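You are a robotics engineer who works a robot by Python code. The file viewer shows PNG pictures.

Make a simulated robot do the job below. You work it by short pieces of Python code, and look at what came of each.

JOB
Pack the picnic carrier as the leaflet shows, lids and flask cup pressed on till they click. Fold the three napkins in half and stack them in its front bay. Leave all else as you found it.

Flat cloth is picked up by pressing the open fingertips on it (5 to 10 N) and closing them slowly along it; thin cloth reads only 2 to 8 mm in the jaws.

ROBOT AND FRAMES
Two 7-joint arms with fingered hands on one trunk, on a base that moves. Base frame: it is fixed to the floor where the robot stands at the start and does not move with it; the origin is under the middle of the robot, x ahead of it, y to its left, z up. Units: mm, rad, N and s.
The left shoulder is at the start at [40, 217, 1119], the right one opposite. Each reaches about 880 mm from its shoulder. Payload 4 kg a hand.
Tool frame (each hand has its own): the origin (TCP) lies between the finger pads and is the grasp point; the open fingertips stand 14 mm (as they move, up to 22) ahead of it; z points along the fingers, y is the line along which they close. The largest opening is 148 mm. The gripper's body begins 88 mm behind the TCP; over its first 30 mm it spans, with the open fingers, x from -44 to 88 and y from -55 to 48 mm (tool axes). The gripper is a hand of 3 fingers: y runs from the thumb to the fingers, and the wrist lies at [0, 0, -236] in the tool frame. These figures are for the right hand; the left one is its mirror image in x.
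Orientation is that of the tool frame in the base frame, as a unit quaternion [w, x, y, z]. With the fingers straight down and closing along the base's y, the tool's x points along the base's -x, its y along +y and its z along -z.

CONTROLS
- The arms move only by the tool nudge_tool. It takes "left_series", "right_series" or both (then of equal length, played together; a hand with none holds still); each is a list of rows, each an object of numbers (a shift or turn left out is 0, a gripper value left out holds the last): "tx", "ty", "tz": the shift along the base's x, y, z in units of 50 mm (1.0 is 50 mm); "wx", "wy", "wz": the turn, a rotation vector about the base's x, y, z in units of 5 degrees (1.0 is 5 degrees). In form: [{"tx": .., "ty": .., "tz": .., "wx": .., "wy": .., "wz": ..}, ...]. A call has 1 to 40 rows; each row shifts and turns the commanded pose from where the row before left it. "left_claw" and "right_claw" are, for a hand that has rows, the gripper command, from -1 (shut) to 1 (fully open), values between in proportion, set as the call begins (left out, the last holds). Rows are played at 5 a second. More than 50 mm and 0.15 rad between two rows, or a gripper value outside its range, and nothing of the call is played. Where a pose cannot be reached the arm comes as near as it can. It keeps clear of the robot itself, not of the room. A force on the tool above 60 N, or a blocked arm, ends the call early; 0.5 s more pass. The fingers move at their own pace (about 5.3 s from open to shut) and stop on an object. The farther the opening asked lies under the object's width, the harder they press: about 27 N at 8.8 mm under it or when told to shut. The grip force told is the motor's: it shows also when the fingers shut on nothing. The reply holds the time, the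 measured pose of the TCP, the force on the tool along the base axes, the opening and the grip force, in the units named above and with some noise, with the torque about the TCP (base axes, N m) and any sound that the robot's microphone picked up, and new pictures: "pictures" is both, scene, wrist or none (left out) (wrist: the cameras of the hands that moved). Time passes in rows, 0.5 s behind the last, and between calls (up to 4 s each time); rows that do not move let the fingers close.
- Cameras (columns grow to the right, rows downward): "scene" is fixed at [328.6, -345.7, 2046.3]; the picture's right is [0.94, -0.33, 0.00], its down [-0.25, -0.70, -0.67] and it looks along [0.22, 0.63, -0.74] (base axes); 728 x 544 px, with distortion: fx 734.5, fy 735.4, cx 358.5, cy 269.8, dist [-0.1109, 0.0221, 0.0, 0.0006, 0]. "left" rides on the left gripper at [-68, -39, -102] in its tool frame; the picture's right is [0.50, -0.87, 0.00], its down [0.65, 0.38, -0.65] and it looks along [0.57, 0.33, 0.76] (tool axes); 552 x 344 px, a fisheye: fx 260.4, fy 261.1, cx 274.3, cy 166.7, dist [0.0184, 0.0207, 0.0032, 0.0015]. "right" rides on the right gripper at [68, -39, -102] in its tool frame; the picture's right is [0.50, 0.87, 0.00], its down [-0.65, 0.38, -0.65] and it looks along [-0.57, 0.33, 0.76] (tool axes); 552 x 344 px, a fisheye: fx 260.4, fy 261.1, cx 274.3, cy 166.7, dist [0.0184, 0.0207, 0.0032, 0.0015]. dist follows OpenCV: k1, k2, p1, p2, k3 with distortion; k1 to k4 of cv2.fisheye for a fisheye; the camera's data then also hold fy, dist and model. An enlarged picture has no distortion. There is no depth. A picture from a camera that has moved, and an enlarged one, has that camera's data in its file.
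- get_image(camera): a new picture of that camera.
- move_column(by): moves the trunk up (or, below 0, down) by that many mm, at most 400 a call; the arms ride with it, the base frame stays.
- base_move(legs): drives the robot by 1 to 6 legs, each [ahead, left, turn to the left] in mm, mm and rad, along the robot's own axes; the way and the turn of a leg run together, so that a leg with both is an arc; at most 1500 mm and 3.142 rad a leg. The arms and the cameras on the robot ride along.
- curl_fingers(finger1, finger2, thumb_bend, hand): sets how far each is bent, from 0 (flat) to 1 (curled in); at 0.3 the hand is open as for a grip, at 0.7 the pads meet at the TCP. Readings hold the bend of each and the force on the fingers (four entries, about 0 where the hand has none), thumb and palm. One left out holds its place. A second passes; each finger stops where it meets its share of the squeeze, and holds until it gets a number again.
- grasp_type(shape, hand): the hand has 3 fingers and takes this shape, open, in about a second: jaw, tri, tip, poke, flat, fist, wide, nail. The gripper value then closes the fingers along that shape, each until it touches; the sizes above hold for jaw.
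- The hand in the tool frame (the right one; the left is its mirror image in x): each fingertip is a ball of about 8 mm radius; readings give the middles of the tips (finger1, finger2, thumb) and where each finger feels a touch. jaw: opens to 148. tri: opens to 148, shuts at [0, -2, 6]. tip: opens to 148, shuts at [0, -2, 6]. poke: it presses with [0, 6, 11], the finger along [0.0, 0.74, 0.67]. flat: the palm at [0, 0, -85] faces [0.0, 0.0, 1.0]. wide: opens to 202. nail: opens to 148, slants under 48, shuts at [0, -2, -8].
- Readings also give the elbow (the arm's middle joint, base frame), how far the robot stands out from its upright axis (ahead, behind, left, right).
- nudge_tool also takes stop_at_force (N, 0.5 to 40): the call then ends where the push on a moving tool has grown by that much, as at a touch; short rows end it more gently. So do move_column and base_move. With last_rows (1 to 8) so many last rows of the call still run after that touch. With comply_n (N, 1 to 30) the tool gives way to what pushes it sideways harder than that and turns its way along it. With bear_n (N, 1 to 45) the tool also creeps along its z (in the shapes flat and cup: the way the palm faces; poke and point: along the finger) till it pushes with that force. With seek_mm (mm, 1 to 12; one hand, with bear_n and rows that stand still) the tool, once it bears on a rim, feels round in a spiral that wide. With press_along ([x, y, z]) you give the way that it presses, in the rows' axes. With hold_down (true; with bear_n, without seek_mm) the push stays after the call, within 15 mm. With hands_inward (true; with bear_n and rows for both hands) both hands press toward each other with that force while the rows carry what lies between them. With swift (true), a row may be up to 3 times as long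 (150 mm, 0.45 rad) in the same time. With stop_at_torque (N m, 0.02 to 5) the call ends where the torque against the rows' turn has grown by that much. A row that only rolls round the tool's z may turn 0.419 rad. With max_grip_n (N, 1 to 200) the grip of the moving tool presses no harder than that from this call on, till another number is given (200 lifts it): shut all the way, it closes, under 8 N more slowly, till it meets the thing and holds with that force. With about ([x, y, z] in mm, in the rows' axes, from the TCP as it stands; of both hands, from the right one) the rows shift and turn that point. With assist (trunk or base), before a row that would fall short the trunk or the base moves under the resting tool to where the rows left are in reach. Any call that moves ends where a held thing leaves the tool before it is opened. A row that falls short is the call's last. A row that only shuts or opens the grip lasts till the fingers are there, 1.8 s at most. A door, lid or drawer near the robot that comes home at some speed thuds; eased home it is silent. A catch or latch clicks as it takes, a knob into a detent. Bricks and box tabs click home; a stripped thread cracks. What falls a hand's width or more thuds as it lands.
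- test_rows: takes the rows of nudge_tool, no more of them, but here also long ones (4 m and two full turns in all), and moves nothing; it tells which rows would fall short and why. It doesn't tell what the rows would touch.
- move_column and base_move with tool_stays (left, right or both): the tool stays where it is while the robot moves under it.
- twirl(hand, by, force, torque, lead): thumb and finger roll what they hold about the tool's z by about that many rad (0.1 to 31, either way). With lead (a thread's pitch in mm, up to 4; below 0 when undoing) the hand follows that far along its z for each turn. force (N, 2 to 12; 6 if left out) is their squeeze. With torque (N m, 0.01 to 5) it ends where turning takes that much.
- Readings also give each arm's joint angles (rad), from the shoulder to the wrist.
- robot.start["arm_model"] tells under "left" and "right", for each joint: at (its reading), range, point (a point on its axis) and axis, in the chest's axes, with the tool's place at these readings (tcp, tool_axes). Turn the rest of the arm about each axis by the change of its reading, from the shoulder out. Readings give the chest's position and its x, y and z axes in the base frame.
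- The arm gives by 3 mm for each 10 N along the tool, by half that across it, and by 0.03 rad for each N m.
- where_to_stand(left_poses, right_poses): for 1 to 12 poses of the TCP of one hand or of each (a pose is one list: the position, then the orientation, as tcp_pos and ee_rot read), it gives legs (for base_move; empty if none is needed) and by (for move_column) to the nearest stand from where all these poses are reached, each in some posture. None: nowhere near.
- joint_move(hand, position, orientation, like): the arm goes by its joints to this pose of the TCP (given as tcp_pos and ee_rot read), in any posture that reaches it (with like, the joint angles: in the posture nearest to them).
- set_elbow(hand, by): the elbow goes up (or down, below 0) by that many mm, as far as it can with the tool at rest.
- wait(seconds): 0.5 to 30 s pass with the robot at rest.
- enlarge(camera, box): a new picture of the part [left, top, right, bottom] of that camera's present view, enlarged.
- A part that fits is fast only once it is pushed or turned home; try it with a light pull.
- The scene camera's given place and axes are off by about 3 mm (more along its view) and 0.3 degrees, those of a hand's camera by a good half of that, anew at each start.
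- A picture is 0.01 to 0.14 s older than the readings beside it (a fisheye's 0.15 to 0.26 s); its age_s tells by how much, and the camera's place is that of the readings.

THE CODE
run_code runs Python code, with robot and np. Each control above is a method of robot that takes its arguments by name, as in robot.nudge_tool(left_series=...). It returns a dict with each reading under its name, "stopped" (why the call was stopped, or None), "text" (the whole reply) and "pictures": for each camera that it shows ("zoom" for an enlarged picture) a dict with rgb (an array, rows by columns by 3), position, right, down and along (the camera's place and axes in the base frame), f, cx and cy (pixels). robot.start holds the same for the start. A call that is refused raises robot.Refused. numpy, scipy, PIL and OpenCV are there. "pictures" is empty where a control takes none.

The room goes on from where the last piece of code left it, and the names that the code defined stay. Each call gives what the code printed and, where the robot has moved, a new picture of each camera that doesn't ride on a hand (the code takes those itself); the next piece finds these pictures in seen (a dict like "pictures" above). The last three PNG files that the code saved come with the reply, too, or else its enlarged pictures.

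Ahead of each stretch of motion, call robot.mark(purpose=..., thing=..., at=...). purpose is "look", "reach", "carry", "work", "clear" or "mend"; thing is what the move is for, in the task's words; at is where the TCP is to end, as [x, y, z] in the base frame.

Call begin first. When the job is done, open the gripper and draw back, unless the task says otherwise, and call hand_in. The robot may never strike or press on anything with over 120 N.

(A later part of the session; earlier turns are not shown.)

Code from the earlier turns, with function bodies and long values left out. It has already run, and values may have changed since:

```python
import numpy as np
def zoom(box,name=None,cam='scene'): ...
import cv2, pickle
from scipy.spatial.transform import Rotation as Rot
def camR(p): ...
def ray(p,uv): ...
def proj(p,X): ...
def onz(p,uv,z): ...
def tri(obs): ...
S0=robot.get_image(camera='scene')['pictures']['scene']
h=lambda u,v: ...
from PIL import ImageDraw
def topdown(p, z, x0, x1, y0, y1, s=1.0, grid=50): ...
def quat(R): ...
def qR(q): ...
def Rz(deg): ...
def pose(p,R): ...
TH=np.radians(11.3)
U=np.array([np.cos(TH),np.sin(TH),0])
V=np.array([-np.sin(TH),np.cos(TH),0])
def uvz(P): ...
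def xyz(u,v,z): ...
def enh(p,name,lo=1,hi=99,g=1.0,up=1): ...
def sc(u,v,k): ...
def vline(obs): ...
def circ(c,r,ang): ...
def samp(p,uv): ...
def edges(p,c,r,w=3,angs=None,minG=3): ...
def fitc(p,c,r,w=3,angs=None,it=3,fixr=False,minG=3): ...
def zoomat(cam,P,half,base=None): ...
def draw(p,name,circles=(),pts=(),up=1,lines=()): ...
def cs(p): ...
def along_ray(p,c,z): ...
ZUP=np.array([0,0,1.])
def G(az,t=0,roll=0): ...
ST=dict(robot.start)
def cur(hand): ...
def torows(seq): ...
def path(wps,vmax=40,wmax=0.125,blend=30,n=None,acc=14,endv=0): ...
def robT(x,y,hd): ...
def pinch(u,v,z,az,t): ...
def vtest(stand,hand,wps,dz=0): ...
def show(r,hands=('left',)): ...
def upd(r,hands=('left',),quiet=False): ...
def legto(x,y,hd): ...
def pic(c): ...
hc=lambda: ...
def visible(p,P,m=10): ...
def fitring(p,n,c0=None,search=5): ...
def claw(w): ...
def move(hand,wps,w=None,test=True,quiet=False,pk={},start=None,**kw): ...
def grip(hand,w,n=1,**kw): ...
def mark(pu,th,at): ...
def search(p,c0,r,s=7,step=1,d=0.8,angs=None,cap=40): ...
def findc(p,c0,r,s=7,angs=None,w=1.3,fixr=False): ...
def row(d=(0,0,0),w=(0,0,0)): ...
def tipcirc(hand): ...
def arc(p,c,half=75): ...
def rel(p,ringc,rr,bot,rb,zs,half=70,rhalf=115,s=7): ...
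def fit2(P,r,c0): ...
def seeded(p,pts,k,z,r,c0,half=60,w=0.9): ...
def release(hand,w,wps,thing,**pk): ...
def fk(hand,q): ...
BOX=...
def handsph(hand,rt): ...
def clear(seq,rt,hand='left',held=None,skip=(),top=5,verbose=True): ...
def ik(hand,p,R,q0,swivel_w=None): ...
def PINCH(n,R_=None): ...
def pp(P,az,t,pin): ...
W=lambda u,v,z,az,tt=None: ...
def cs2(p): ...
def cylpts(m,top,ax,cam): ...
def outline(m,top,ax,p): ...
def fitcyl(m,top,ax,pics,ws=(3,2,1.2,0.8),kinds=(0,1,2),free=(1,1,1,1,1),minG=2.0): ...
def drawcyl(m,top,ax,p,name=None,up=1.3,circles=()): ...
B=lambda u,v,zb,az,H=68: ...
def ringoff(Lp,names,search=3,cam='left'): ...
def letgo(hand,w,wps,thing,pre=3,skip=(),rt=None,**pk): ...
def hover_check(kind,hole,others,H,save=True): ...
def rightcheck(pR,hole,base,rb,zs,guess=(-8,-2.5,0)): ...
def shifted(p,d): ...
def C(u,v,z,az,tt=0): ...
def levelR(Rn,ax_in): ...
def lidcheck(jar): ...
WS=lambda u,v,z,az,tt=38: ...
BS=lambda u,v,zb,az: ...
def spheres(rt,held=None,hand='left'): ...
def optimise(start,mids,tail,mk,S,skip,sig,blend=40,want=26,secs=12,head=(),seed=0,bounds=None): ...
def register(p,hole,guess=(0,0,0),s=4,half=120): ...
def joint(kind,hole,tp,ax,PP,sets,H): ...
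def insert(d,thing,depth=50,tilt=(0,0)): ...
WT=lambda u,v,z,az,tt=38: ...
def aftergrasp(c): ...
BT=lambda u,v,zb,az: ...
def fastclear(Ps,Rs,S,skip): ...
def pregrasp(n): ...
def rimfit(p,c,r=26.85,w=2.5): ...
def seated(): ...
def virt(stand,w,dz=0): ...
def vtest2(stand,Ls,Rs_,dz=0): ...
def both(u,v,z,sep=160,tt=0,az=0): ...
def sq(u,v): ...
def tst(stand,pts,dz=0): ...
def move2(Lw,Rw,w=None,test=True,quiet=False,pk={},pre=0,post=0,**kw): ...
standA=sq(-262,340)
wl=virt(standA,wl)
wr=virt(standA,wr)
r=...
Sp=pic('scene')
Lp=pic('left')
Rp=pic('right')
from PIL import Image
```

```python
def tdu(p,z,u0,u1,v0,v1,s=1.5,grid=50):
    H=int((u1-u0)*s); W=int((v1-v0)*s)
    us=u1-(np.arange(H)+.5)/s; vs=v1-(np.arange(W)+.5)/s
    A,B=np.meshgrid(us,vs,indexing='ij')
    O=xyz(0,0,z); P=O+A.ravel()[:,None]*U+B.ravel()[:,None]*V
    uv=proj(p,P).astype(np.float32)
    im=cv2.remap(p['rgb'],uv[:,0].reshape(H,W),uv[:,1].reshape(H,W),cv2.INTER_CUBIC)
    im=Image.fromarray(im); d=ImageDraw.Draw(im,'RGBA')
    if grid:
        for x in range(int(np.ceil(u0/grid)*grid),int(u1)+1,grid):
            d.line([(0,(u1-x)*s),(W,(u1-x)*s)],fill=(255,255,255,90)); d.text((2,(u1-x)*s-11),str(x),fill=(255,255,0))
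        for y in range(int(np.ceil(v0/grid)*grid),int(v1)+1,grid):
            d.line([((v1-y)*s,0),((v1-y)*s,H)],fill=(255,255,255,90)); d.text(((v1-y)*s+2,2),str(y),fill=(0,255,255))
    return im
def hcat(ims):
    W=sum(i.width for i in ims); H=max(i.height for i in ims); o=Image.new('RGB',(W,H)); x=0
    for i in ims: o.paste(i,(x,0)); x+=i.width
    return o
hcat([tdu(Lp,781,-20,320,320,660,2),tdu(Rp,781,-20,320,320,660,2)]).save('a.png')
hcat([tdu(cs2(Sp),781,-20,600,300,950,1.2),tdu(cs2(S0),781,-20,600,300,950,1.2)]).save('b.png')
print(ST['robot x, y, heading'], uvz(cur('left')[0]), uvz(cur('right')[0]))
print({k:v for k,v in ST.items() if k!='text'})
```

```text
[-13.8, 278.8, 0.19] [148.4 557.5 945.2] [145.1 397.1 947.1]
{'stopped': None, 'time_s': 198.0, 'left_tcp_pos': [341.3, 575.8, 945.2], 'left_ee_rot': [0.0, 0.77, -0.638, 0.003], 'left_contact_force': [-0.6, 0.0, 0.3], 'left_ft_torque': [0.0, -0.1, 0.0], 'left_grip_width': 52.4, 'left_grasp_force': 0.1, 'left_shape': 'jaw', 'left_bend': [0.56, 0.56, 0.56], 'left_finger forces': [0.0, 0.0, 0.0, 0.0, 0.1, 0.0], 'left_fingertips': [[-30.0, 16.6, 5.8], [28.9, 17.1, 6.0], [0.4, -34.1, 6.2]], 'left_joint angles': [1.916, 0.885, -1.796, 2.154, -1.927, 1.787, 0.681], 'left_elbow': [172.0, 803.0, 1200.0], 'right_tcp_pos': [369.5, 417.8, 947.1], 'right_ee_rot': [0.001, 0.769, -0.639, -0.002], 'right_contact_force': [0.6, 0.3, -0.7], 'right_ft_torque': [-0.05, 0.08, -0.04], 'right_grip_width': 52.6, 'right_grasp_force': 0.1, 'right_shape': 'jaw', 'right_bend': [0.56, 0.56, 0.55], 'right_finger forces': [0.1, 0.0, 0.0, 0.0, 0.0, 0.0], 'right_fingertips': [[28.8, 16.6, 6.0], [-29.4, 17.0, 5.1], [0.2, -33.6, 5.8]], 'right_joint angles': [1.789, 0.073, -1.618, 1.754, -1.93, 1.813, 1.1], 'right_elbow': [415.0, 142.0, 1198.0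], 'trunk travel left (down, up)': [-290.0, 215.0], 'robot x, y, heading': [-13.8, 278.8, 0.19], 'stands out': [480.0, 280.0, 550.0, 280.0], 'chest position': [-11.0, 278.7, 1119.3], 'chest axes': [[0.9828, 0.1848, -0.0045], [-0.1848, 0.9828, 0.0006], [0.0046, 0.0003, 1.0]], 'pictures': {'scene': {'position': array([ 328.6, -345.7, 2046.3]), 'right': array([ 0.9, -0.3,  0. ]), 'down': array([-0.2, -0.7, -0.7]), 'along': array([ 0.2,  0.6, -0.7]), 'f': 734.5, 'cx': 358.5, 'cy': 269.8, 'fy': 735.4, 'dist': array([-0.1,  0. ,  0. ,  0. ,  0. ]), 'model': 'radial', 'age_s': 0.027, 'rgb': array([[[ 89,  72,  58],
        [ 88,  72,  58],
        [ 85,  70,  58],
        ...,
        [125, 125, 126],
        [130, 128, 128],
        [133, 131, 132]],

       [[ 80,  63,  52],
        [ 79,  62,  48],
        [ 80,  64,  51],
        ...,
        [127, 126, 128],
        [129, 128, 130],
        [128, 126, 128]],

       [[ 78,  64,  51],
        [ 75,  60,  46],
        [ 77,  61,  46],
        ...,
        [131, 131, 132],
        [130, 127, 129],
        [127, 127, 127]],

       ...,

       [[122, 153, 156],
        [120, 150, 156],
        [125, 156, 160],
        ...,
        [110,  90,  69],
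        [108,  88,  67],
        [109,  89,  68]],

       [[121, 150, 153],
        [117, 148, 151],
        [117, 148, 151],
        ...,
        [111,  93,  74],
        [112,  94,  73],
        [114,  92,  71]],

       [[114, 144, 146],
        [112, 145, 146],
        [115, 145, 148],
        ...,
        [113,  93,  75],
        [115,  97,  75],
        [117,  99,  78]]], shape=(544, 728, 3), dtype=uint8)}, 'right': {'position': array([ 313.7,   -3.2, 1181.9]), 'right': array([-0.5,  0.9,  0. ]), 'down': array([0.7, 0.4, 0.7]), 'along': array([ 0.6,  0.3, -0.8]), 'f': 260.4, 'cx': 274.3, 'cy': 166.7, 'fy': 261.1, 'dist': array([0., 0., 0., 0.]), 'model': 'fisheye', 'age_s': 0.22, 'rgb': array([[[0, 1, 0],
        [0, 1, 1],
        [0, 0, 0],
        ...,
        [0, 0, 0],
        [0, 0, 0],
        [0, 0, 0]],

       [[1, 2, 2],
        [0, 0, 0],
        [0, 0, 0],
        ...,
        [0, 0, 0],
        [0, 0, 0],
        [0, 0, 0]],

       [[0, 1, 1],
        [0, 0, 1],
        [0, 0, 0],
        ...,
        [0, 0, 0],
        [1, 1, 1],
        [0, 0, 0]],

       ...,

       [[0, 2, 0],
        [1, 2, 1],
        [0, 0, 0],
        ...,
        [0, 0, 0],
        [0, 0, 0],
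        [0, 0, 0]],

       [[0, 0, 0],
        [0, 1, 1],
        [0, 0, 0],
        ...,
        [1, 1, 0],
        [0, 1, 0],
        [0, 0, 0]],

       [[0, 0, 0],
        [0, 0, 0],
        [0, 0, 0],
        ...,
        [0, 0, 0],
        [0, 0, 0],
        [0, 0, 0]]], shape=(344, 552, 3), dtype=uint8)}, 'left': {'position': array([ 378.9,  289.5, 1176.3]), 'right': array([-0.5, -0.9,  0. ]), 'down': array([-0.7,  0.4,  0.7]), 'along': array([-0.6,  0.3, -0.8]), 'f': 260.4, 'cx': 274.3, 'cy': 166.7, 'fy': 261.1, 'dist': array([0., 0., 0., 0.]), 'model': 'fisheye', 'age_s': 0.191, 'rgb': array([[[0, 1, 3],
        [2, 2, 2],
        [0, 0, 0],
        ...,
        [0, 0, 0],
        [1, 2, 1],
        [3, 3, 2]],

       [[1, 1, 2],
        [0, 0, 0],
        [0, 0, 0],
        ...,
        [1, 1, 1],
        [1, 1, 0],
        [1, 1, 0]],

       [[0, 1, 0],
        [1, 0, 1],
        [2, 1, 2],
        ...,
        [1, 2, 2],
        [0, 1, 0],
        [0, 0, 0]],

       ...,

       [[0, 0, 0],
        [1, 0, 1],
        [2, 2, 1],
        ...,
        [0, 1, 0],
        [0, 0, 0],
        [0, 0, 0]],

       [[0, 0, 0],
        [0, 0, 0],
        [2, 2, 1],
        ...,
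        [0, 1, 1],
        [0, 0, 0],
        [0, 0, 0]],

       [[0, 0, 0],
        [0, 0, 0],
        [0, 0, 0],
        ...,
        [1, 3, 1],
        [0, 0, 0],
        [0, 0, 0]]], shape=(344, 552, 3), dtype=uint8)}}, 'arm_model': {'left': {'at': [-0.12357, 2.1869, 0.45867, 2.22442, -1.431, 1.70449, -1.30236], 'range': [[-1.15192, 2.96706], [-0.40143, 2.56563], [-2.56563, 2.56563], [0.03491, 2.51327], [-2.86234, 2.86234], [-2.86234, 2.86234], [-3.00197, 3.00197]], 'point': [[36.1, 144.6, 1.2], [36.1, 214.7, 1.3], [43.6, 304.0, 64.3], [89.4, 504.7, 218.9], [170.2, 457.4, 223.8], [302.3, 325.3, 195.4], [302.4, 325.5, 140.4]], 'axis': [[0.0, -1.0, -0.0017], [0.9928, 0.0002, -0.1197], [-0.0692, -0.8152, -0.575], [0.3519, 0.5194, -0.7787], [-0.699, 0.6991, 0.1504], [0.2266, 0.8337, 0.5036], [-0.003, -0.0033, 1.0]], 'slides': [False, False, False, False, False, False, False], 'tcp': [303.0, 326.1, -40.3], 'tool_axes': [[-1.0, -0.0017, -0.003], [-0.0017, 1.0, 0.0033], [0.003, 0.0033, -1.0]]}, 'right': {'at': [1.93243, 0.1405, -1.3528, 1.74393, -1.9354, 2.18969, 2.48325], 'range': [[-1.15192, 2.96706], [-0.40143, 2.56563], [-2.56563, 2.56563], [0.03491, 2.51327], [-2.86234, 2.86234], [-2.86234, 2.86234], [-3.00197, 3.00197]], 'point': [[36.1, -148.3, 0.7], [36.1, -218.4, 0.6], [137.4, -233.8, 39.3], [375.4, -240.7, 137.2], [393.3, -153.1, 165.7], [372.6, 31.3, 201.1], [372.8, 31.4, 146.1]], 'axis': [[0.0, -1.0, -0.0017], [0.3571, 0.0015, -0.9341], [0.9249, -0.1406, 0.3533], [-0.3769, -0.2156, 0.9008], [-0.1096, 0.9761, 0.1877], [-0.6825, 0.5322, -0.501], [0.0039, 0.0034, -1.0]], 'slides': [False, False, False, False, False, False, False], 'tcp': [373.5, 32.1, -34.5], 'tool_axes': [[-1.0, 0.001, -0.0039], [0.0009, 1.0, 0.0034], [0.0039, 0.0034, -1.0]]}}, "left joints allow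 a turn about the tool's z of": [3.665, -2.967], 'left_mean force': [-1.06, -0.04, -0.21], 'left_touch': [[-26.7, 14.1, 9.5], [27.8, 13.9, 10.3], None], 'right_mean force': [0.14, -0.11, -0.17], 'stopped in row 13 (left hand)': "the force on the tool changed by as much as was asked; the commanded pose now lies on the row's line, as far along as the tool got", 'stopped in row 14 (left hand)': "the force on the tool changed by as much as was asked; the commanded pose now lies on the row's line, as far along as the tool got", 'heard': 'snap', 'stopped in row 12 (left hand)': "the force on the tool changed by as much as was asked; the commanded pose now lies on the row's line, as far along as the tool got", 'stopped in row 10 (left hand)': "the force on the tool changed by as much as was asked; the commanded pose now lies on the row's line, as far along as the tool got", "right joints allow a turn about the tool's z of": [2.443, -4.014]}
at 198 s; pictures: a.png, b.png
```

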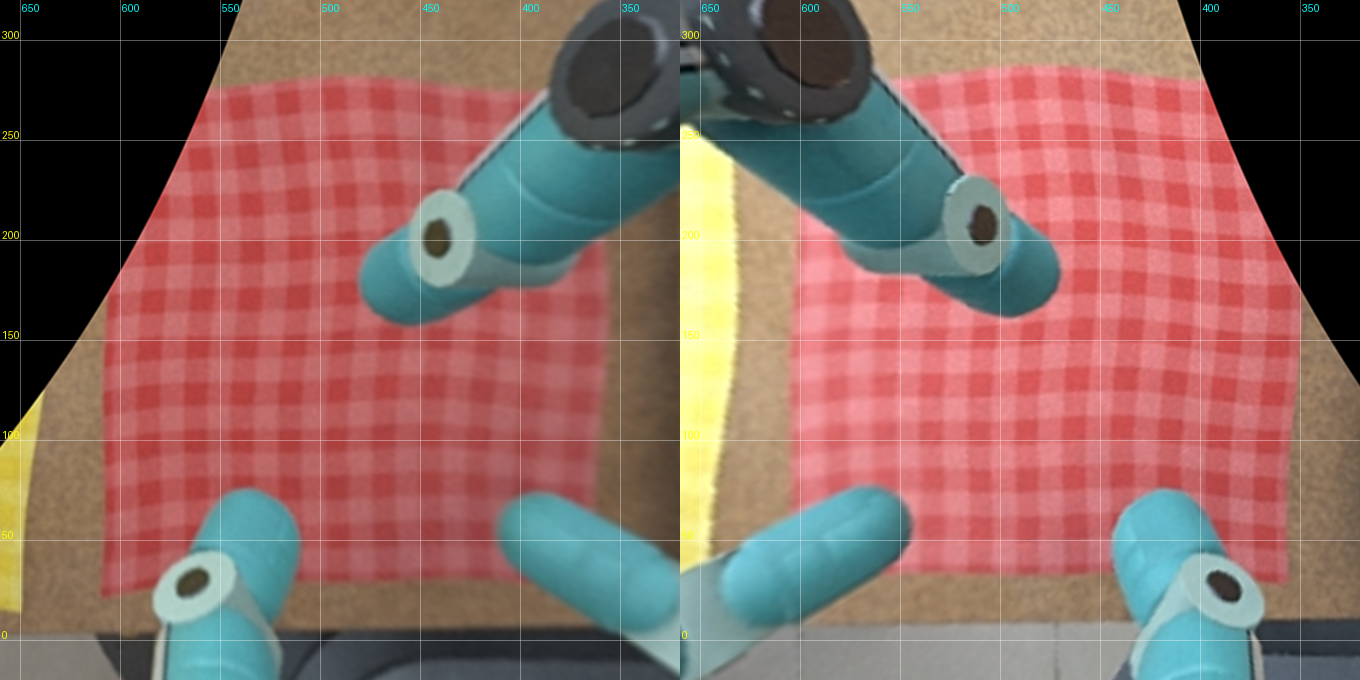

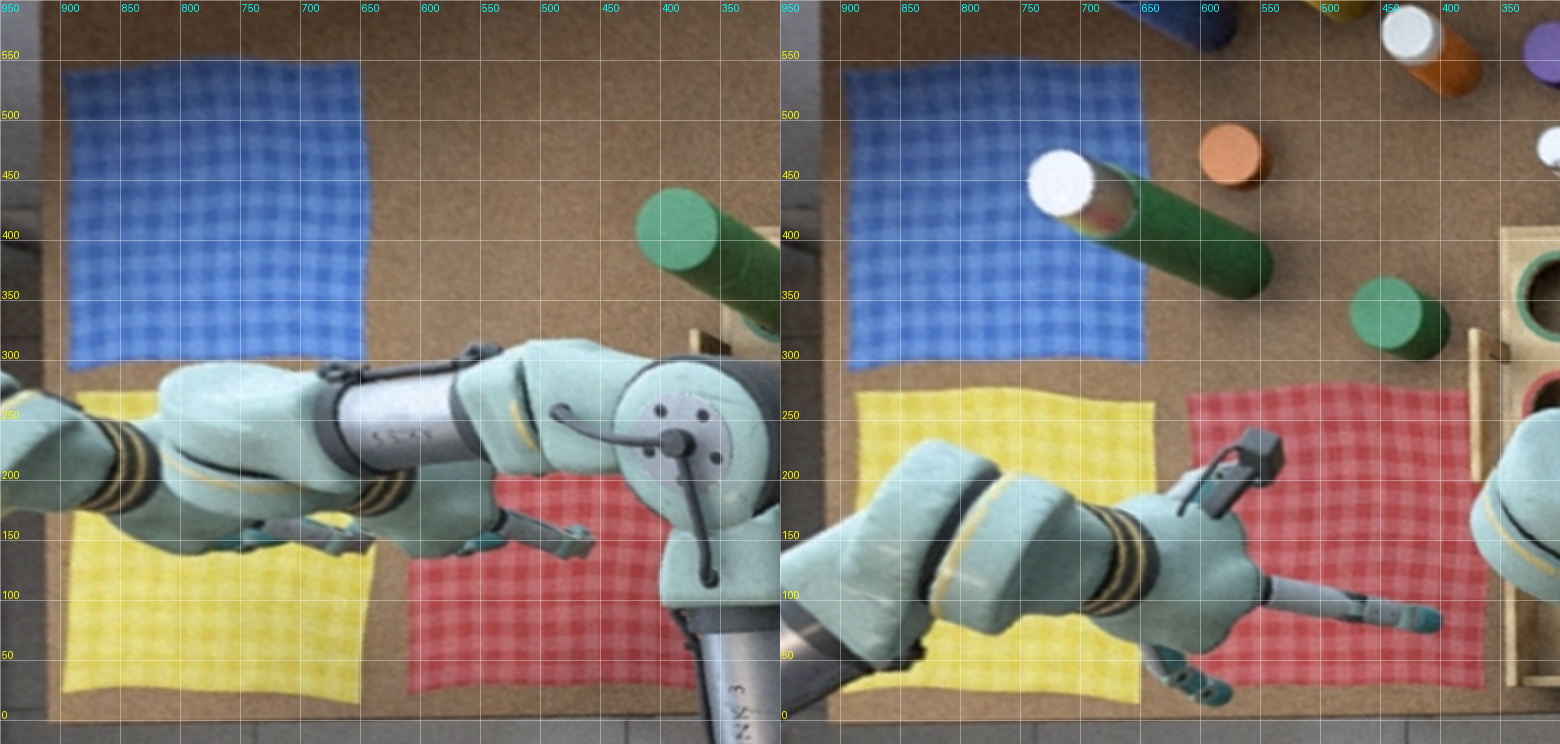

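```python
print(BOX)
hcat([tdu(Lp,829,-20,260,280,400,4,10),tdu(Rp,829,-20,260,280,400,4,10)]).save('a.png')
def tipsb(hand):
    p,R=cur(hand); return np.array([p+R@np.array(t) for t in ST[hand+'_fingertips']])
ims=[]
for hand,P in (('left',Lp),('right',Rp)):
    im=Image.fromarray(P['rgb']).resize((552*3,344*3),Image.LANCZOS); d=ImageDraw.Draw(im)
    for t in tipsb(hand):
        o=np.array(P['position']); n=(t-o)/np.linalg.norm(t-o); a=np.cross(n,[0,0,1]); a/=np.linalg.norm(a); b=np.cross(n,a)
        c=np.array([t+8*(np.cos(k)*a+np.sin(k)*b) for k in np.linspace(0,2*np.pi,40)])
        q=(proj(P,c)+.5)*3; d.line([tuple(x) for x in q],fill=(255,255,0))
    ims.append(im.crop((450,200,1200,750)))
hcat(ims).save('b.png')
```

```text
{'shelf': ([478, 95, 1126], [730, 618, 1400]), 'wall': ([715, -900, 0], [800, 1500, 2000]), 'table': ([0, 0, 700], [680, 922, 779]), 'deck': ([196, 14, 779], [398, 322, 829]), 'hL': ([178, 313, 829], [308, 324, 865]), 'hR': ([178, 15, 829], [308, 25, 865]), 'wF': ([26, 14, 779], [40, 322, 829]), 'wL': ([26, 310, 779], [196, 322, 829]), 'wR': ([26, 14, 779], [196, 24, 829]), 'floor': ([26, 14, 779], [196, 322, 790]), 'brk1': ([695, 135, 1000], [730, 185, 1130]), 'brk2': ([695, 520, 1000], [730, 580, 1130])}
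at 198 s; pictures: a.png, b.png
```

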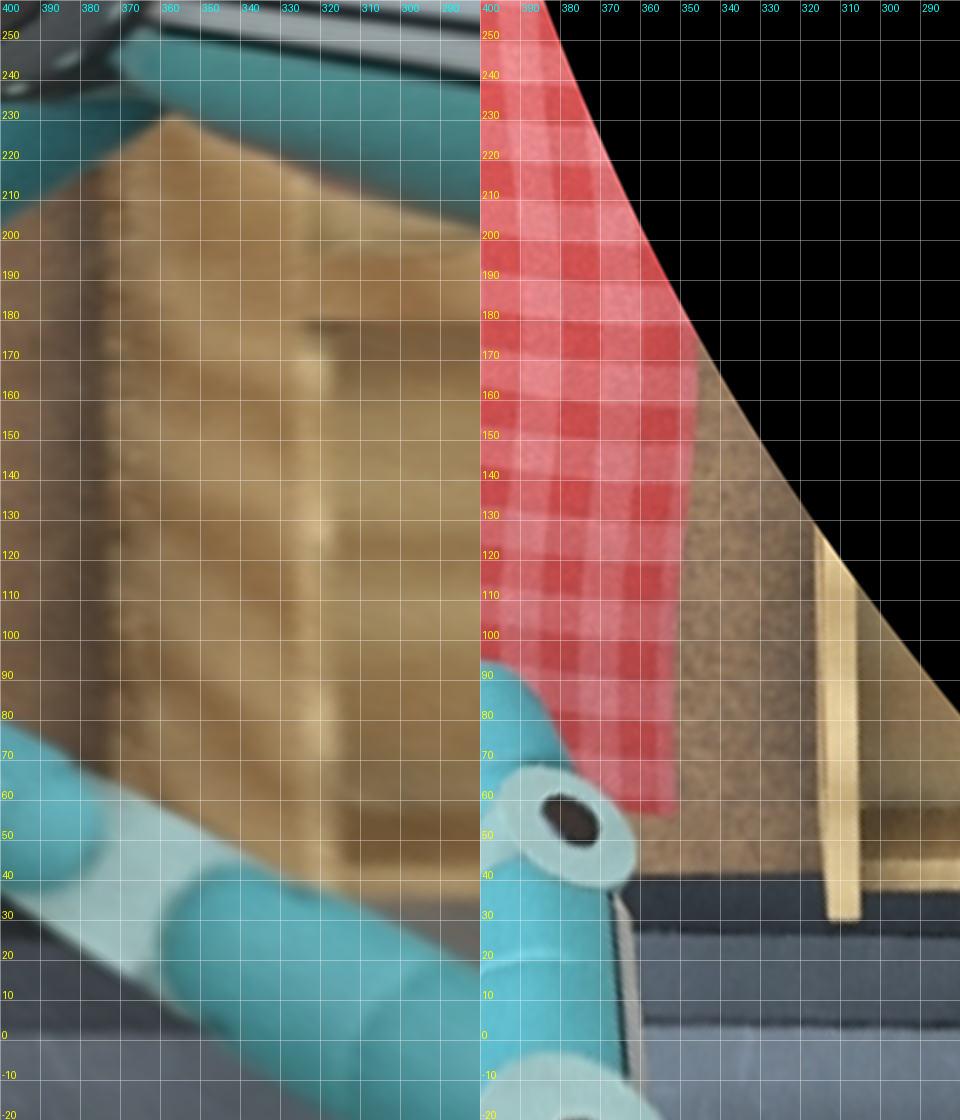

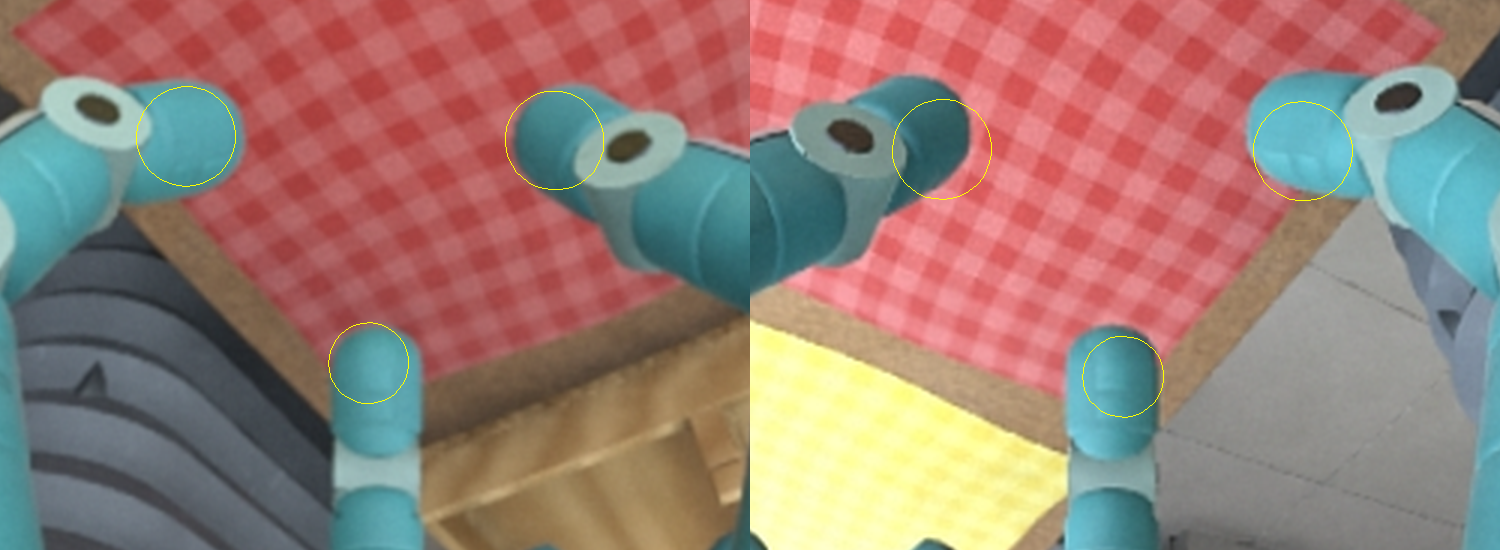

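```python
def RU(a): return Rot.from_rotvec(U*np.radians(a)).as_matrix()
def RV(a): return Rot.from_rotvec(V*np.radians(a)).as_matrix()
def PR(hand,al=0,tt=0,yaw=0):
    s=1 if hand=='left' else -1
    return Rz(yaw)@RV(-tt)@RU(s*al)@G(-30*s)
def ein(hand): # tool-frame unit vector from TCP to the middle of the pinching pair
    s=1 if hand=='left' else -1
    return PR(hand).T@(-s*V)
def PP(hand,u,v,z,r=10,al=0,tt=0,yaw=0):
    R=PR(hand,al,tt,yaw); return xyz(u,v,z)-R@(ein(hand)*r/2+np.array([0,0,6.])),R
def pairpos(hand):
    p,R=cur(hand); T=np.array(ST[hand+'_fingertips']); k=np.argsort(-(T@ein(hand)))[:2]
    return uvz(p+R@T[k].mean(0)), np.linalg.norm(T[k[0]]-T[k[1]])
print(ein('left'),ein('right'), pairpos('left'))
print(np.round(PR('left',0,15)[:,2]@np.c_[U,V,ZUP],2), np.round(PR('left',10)[:,2]@np.c_[U,V,ZUP],2),np.round(PR('right',10)[:,2]@np.c_[U,V,ZUP],2))
for alL,alR,vR in ((2,20,382),(2,17,385),(2,14,388),(0,20,382)):
    r=33
    L0=PP('left',151,609-25,789,r,alL); R0=PP('right',153,vR,789,r,alR)
    L1=PP('left',151,609-27,789,10,alL); R1=PP('right',153,vR+2,789,10,alR)
    print(alL,alR,vR, uvz(L0[0]),uvz(R0[0]))
    up=lambda w,d:(w[0]+[0,0,d],w[1])
    sh=lambda w:(w[0]+3*V,w[1])
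    clear([sh(up(R0,80)),sh(R0)],r,'right',skip=('table',))
    a=[cur('left'),up(L0,60),L0,L1,up(L1,180)]; b=[cur('right'),up(R0,60),R0,R1,up(R1,180)]
    print(robot.test_rows(left_series=torows(a),right_series=torows(b))['text'].split('\nleft fingertips')[0][:400])
```

```text
[ 0.9 -0.5  0. ] [-0.9 -0.5  0. ] (array([156.8, 542.8, 939.2]), np.float64(58.59803750980062))
[ 0.3  0.  -1. ] [ 0.   0.2 -1. ] [-0.  -0.2 -1. ]
2 20 382 [151.  600.3 795.6] [153.  368.5 800.3]
  clearance: [(5, 'wL', 'f1', 1.0), (14, 'floor', 'f1', 1.0), (15, 'hL', 'f1', 1.0), (35, 'deck', 'f1', 1.0), (59, 'rtum', 'cam', 1.0)] of 1
every row is in reach
2 17 385 [151.  600.3 795.6] [153.  371.  799.6]
  clearance: [(5, 'wL', 'f1', 1.0), (13, 'floor', 'f1', 1.0), (14, 'hL', 'f1', 1.0), (36, 'deck', 'f1', 1.0), (55, 'rtum', 'cam', 1.0)] of 1
every row is in reach
2 14 388 [151.  600.3 795.6] [153.  373.4 798.8]
  clearance: [(5, 'wL', 'f1', 1.0), (13, 'floor', 'f1', 1.0), (14, 'hL', 'f1', 1.0), (35, 'deck', 'f1', 1.0), (52, 'rtum', 'cam', 1.0)] of 1
every row is in reach
0 20 382 [151.  600.5 795. ] [153.  368.5 800.3]
  clearance: [(5, 'wL', 'f1', 1.0), (14, 'floor', 'f1', 1.0), (15, 'hL', 'f1', 1.0), (35, 'deck', 'f1', 1.0), (59, 'rtum', 'cam', 1.0)] of 1
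every row is in reach
at 198 s; pictures: scene
```

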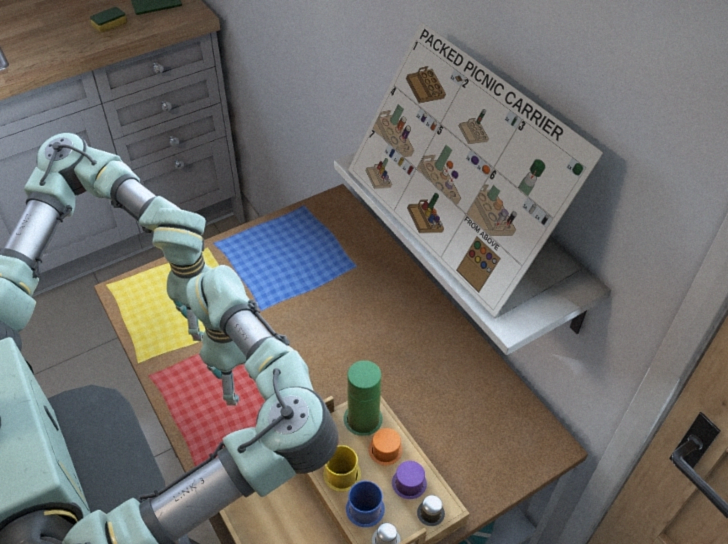

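```python
up=lambda w,d:(w[0]+np.array([0,0,d]),w[1])
def views(name='a.png',k=2,cams=('left','right')):
    global Lp,Rp
    Lp=pic('left'); Rp=pic('right')
    ims=[Image.fromarray(p['rgb']).resize((int(552*k),int(344*k)),Image.LANCZOS) for p in (Lp,Rp)]
    o=Image.new('RGB',(ims[0].width,ims[0].height*2)); o.paste(ims[0],(0,0)); o.paste(ims[1],(0,ims[0].height)); o.save(name)
L0=PP('left',151,584,789,33,4); R0=PP('right',153,386,789,33,17)
Lw=[up(L0,70),up(L0,8)]; Rw=[(R0[0]+[0,0,70]+4*V,R0[1]),up(R0,8)]
clear([(p+3*V,R) for p,R in path([cur('right')]+Rw)],34,'right',skip=('table',))
mark('reach','red napkin',L0[0])
r=move2(Lw,Rw,w=50,pk=dict(vmax=30))
print(pairpos('left'),pairpos('right'))
views()
hcat([tdu(Lp,781,60,240,520,680,4,10),tdu(Rp,781,60,240,300,460,4,10)]).save('b.png')
```

```text
clearance: [(6, 'wL', 'f1', 9.7), (15, 'hL', 'f1', 9.7), (20, 'floor', 'f1', 10.0), (36, 'deck', 'f1', 9.3), (60, 'rtum', 'cam', 10.0)] of 10
t 200.6 stopped: None
left uvz [151.  602.7 803.6] F [-0.2, -0.4, 0.2] T [0.07, -0.03, 0.02] w 49.3 gf 0.1 bend [0.57, 0.56, 0.57] ff [0.0, 0.0, 0.0, 0.0, 0.1, 0.0]
  tips [[-29.0, 15.8, 6.5], [28.9, 17.1, 6.0], [-0.2, -32.7, 6.0]] q [1.681, 0.911, -2.0, 2.121, -2.182, 1.562, 0.25] elbow [  30.5  820.9 1134. ]
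right uvz [153.2 374.3 807.3] F [-0.1, 0.1, -0.3] T [-0.04, -0.05, 0.02] w 50.4 gf 0.1 bend [0.57, 0.57, 0.56] ff [0.0, 0.0, 0.0, 0.0, 0.0, 0.0]
  tips [[28.2, 16.0, 5.7], [-28.0, 15.3, 6.0], [-1.0, -32.1, 5.8]] q [1.667, -0.113, -1.969, 1.581, -1.995, 1.754, 0.576] elbow [ 137.6  183.6 1143.1]
  extra {"left joints allow a turn about the tool's z of": [3.491, -3.316], "right joints allow a turn about the tool's z of": [2.967, -3.491]}
(array([150.5, 586.8, 796.5]), np.float64(57.67885227706945)) (array([153.3, 388.6, 796.8]), np.float64(54.55089366820676))
at 201 s; pictures: scene, a.png, b.png
```

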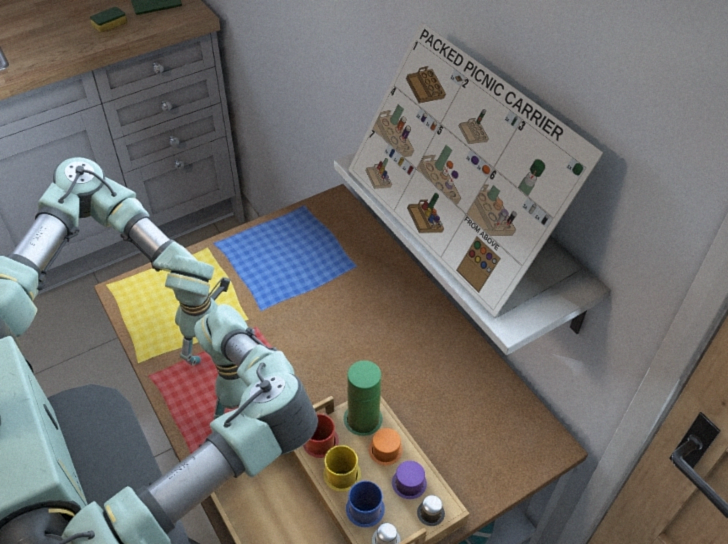

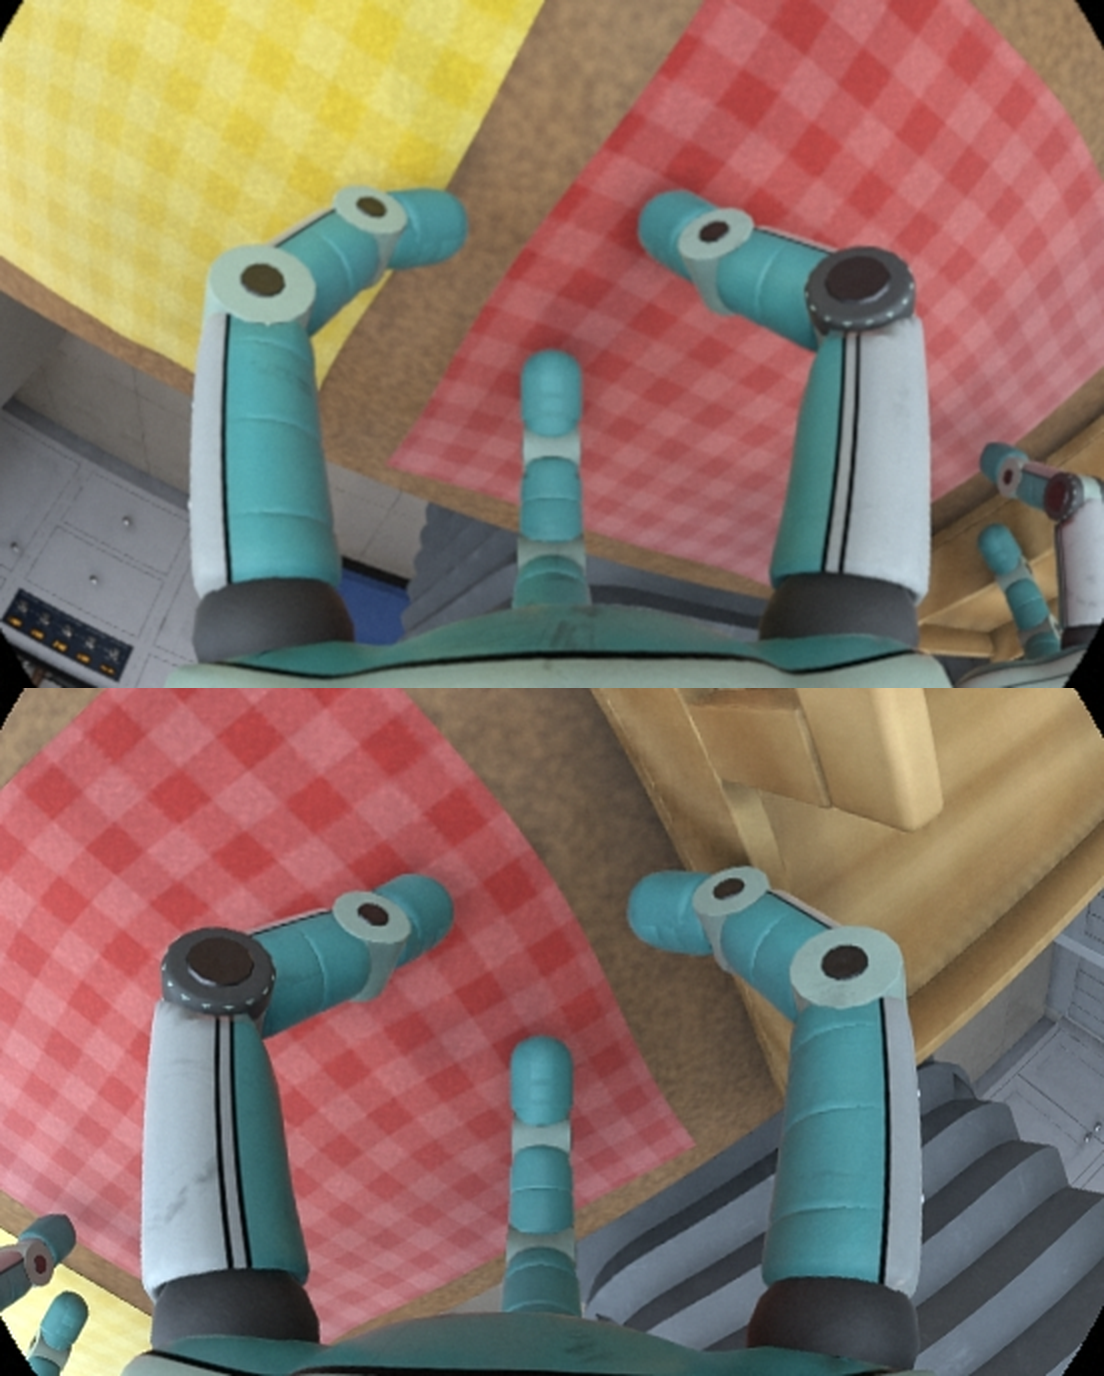

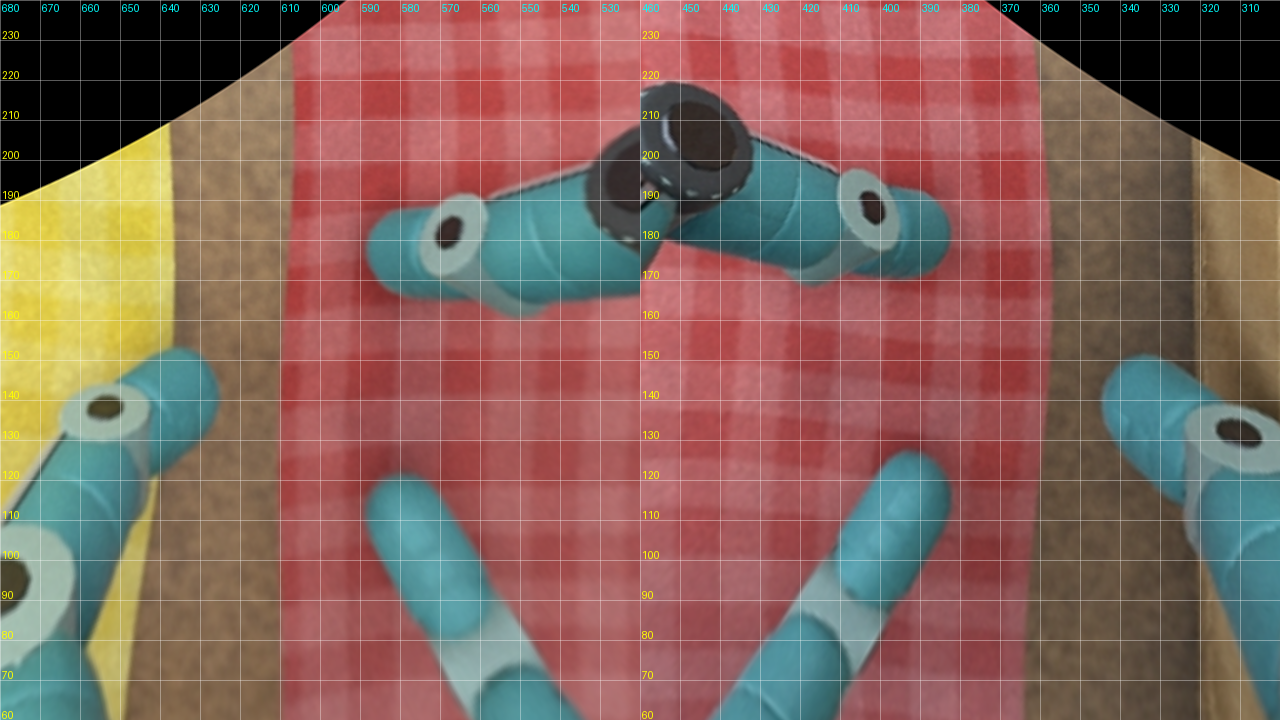

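```python
mark('work','red napkin',cur('left')[0]-[0,0,8])
ra=[row(-1.2*V-2*ZUP),row(-1.2*V-2*ZUP)]+[row()]*5; rb=[row(-2*ZUP),row(-2*ZUP)]+[row()]*5
r=upd(robot.nudge_tool(left_series=ra,right_series=rb,bear_n=7,press_along=[0,0,-1],max_grip_n=200),('left','right'))
print(r['text'][:1500])
print(pairpos('left'),pairpos('right'))
```

```text
t 202.7 stopped: None
left uvz [150.5 600.1 795.6] F [-1.5, 0.5, 7.0] T [-0.01, 0.07, 0.02] w 49.6 gf 0.0 bend [0.57, 0.57, 0.56] ff [0.0, 1.5, 0.0, 0.0, 0.1, 0.0]
  tips [[-29.0, 15.8, 6.5], [27.3, 16.6, 6.1], [-0.2, -32.7, 6.0]] q [1.656, 0.904, -1.998, 2.112, -2.194, 1.546, 0.264] elbow [  33.2  819.4 1129. ]
right uvz [152.5 374.9 800.2] F [0.2, -0.9, 7.5] T [0.06, -0.06, -0.05] w 49.6 gf 0.0 bend [0.57, 0.57, 0.57] ff [0.1, 3.2, 0.0, 0.0, 4.1, 0.0]
  tips [[28.2, 16.0, 5.7], [-28.0, 15.3, 6.0], [-1.0, -32.1, 5.8]] q [1.651, -0.115, -1.976, 1.573, -2.005, 1.744, 0.583] elbow [ 137.8  184.6 1137. ]
  extra {'left_mean force': [-0.42, 1.38, 7.19], 'left_touch': [None, [29.4, 11.8, 15.0], None], 'right_mean force': [0.14, -0.32, 7.6], 'right_touch': [None, [-29.5, 11.8, 15.0], [-5.3, -35.0, 14.6]], "left joints allow a turn about the tool's z of": [3.491, -3.316], "right joints allow a turn about the tool's z of": [2.793, -3.491]}
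time_s: 202.7
left_tcp_pos: [335.0, 618.0, 795.6]
left_ee_rot: [0.013, -0.583, 0.812, 0.031]
left_contact_force: [-1.5, 0.5, 7.0]
left_mean force: [-0.42, 1.38, 7.19]
left_ft_torque: [-0.01, 0.07, 0.02]
left_grip_width: 49.6
left_grasp_force: 0.0
left_shape: jaw
left_bend: [0.57, 0.57, 0.56]
left_finger forces: [0.0, 1.5, 0.0, 0.0, 0.1, 0.0]
left_fingertips: [[-29.0, 15.8, 6.5], [27.3, 16.6, 6.1], [-0.2, -32.7, 6.0]]
left_touch: [-, [29.4, 11.8, 15.0], -]
left_joint angles: [1.656, 0.904, -1.998, 2.112, -2.194, 1.546, 0.264]
left_elbow: [177.0, 810.0, 1129.0]
right_tcp_pos: [381.1, 397.5, 800.2]
right_ee_rot: [0.118, 0.9, -0.41, 0.086]
right_contact_force: [0.2, -0.9, 7.5]
right_mean force: [0.14, -0.32, 7.6]
right_ft_torque: [0.06, -0.06, -0.05]
right_grip_width: 49.6
right_grasp_force: 0.0
right_shape: jaw
right_bend: [0.57, 0.57, 0.57]
right_finger forces: [0.1, 3.2, 0.0, 0.0, 4.1, 0.0]
right_fingertips: [[28.2, 16.0, 5.7], [-28.0, 15.3, 6.0], [-1.0, -32.1, 5.8]]
right_touch: [-, [-29.5, 11.8, 15.0], [-5.3, -35.0, 14.6]]
right_joint angles: [1.651, -0.115, -1.976, 1.573, -2.005, 1.744, 0.583]
right_elbow: [404.0, 208.0, 1137.0]
left joints allow a turn about the tool's z of: [3.491, -3.316]
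right joints allow a turn about the tool's z of: [2.793, -3.491]
trunk travel left (down, up): [-290.0, 215.0]
robot x, y, heading: [-13.8, 279.0, 0.19]
stands out: [510.0, 280.0, 560.0, 280.0]
chest position: [-12.8, 280.8, 1119.3]
chest axes: [[0.9828, 0.1849, -0.0031], [-0.1849, 0.98
(array([150.7, 584.8, 788.5]), np.float64(56.451306450781104)) (array([152.6, 389.2, 789.7]), np.float64(54.55089366820676))
at 203 s; pictures: scene
```

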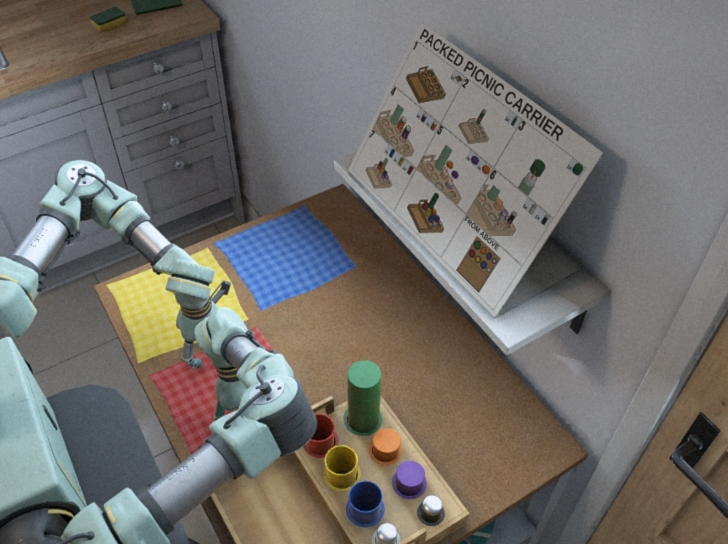

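```python
views()
for hd in ('left','right'):
    print(hd,np.round(uvz(tipsb(hd)),1), np.round(cur(hd)[1][:,2]@np.c_[U,V,ZUP],3))
zoom([180,60,380,240],'b.png','left');
```

```text
left [[151.3 633.5 791.3]
 [122.5 585.2 788.5]
 [178.9 584.4 788.5]] [-0.   0.1 -1. ]
right [[152.6 342.2 804.1]
 [125.4 389.2 789.6]
 [179.9 389.3 789.8]] [ 0.  -0.3 -1. ]
at 203 s; pictures: a.png, b.png
```

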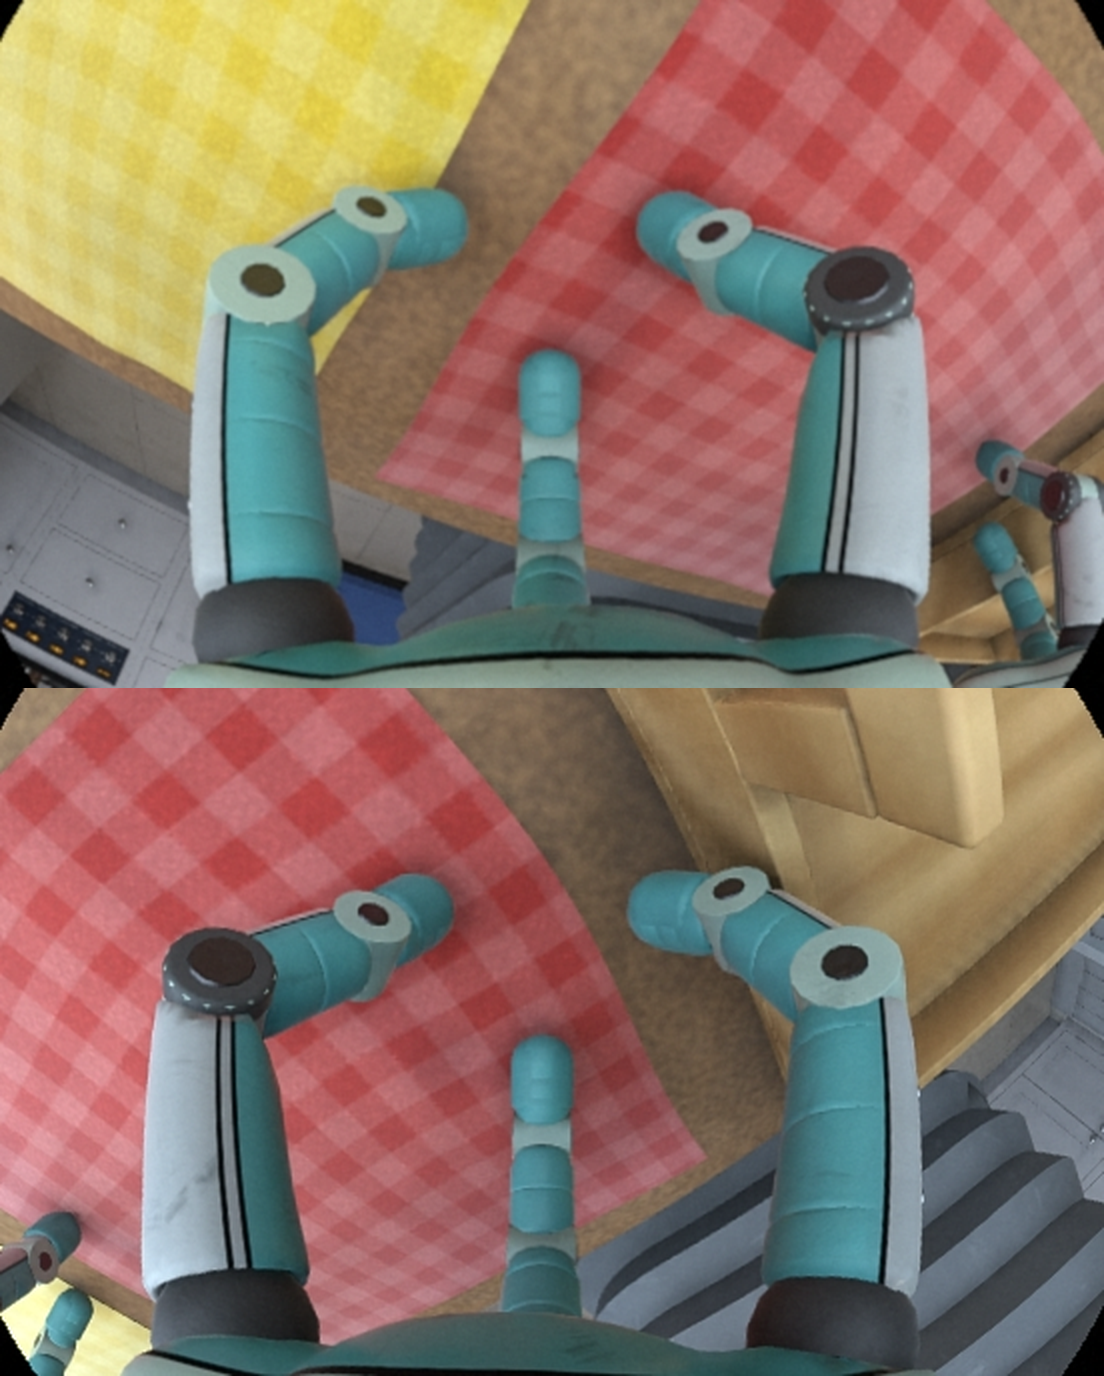

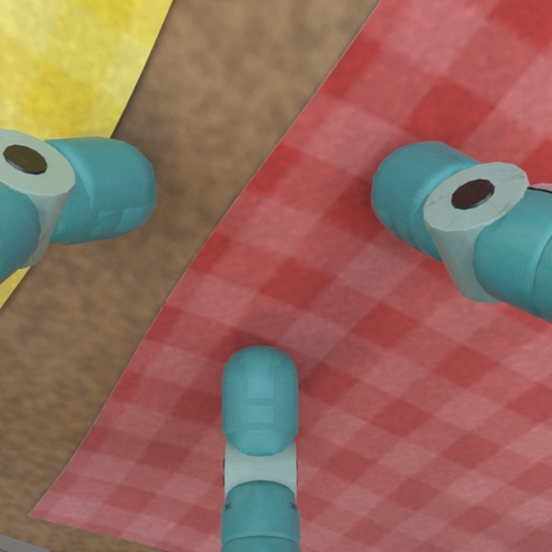

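```python
def pinch(thing,f=7,d=12.5,n=8,post=4):
    rows={}
    for hd in ('left','right'):
        p,R=cur(hd); e=R@ein(hd)*d/n
        rows[hd+'_series']=[row(e)]*n+[row()]*post
    mark('work',thing,cur('left')[0]+cur('left')[1]@ein('left')*d)
    r=upd(robot.nudge_tool(left_claw=-1,right_claw=-1,bear_n=f,press_along=[0,0,-1],**rows),('left','right'))
    print(pairpos('left'),pairpos('right')); return r
r=pinch('red napkin')
views()
```

```text
t 205.8 stopped: None
left uvz [149.9 587.7 796.4] F [-3.5, -1.0, 6.9] T [0.05, 0.09, 0.04] w 0.0 gf 26.5 bend [0.7, 0.67, 0.7] ff [0.1, 0.1, 0.1, 0.0, 0.0, 0.0]
  tips [[-4.2, 5.1, 8.6], [9.9, 8.3, 7.2], [-0.4, -4.0, 6.2]] q [1.649, 0.867, -1.988, 2.114, -2.196, 1.56, 0.293] elbow [  42.6  810.4 1128. ]
right uvz [152.6 388.4 797.4] F [-0.8, 3.0, 6.3] T [0.11, -0.1, 0.04] w 0.0 gf 27.0 bend [0.69, 0.7, 0.7] ff [0.1, 0.1, 0.0, 0.0, 0.1, 0.0]
  tips [[5.0, 4.8, 9.2], [-6.1, 5.2, 6.6], [-0.6, -3.6, 6.8]] q [1.642, -0.152, -1.976, 1.527, -1.998, 1.745, 0.569] elbow [ 135.3  197.3 1134. ]
  extra {'left_mean force': [-3.02, -0.91, 7.22], 'right_mean force': [-0.76, 1.4, 8.12], "left joints allow a turn about the tool's z of": [3.491, -3.316], "right joints allow a turn about the tool's z of": [2.793, -3.491]}
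(array([145.6, 585.2, 789.5]), np.float64(16.07420293513803)) (array([150.2, 388.9, 790.3]), np.float64(10.379306335203717))
at 206 s; pictures: scene, a.png
```

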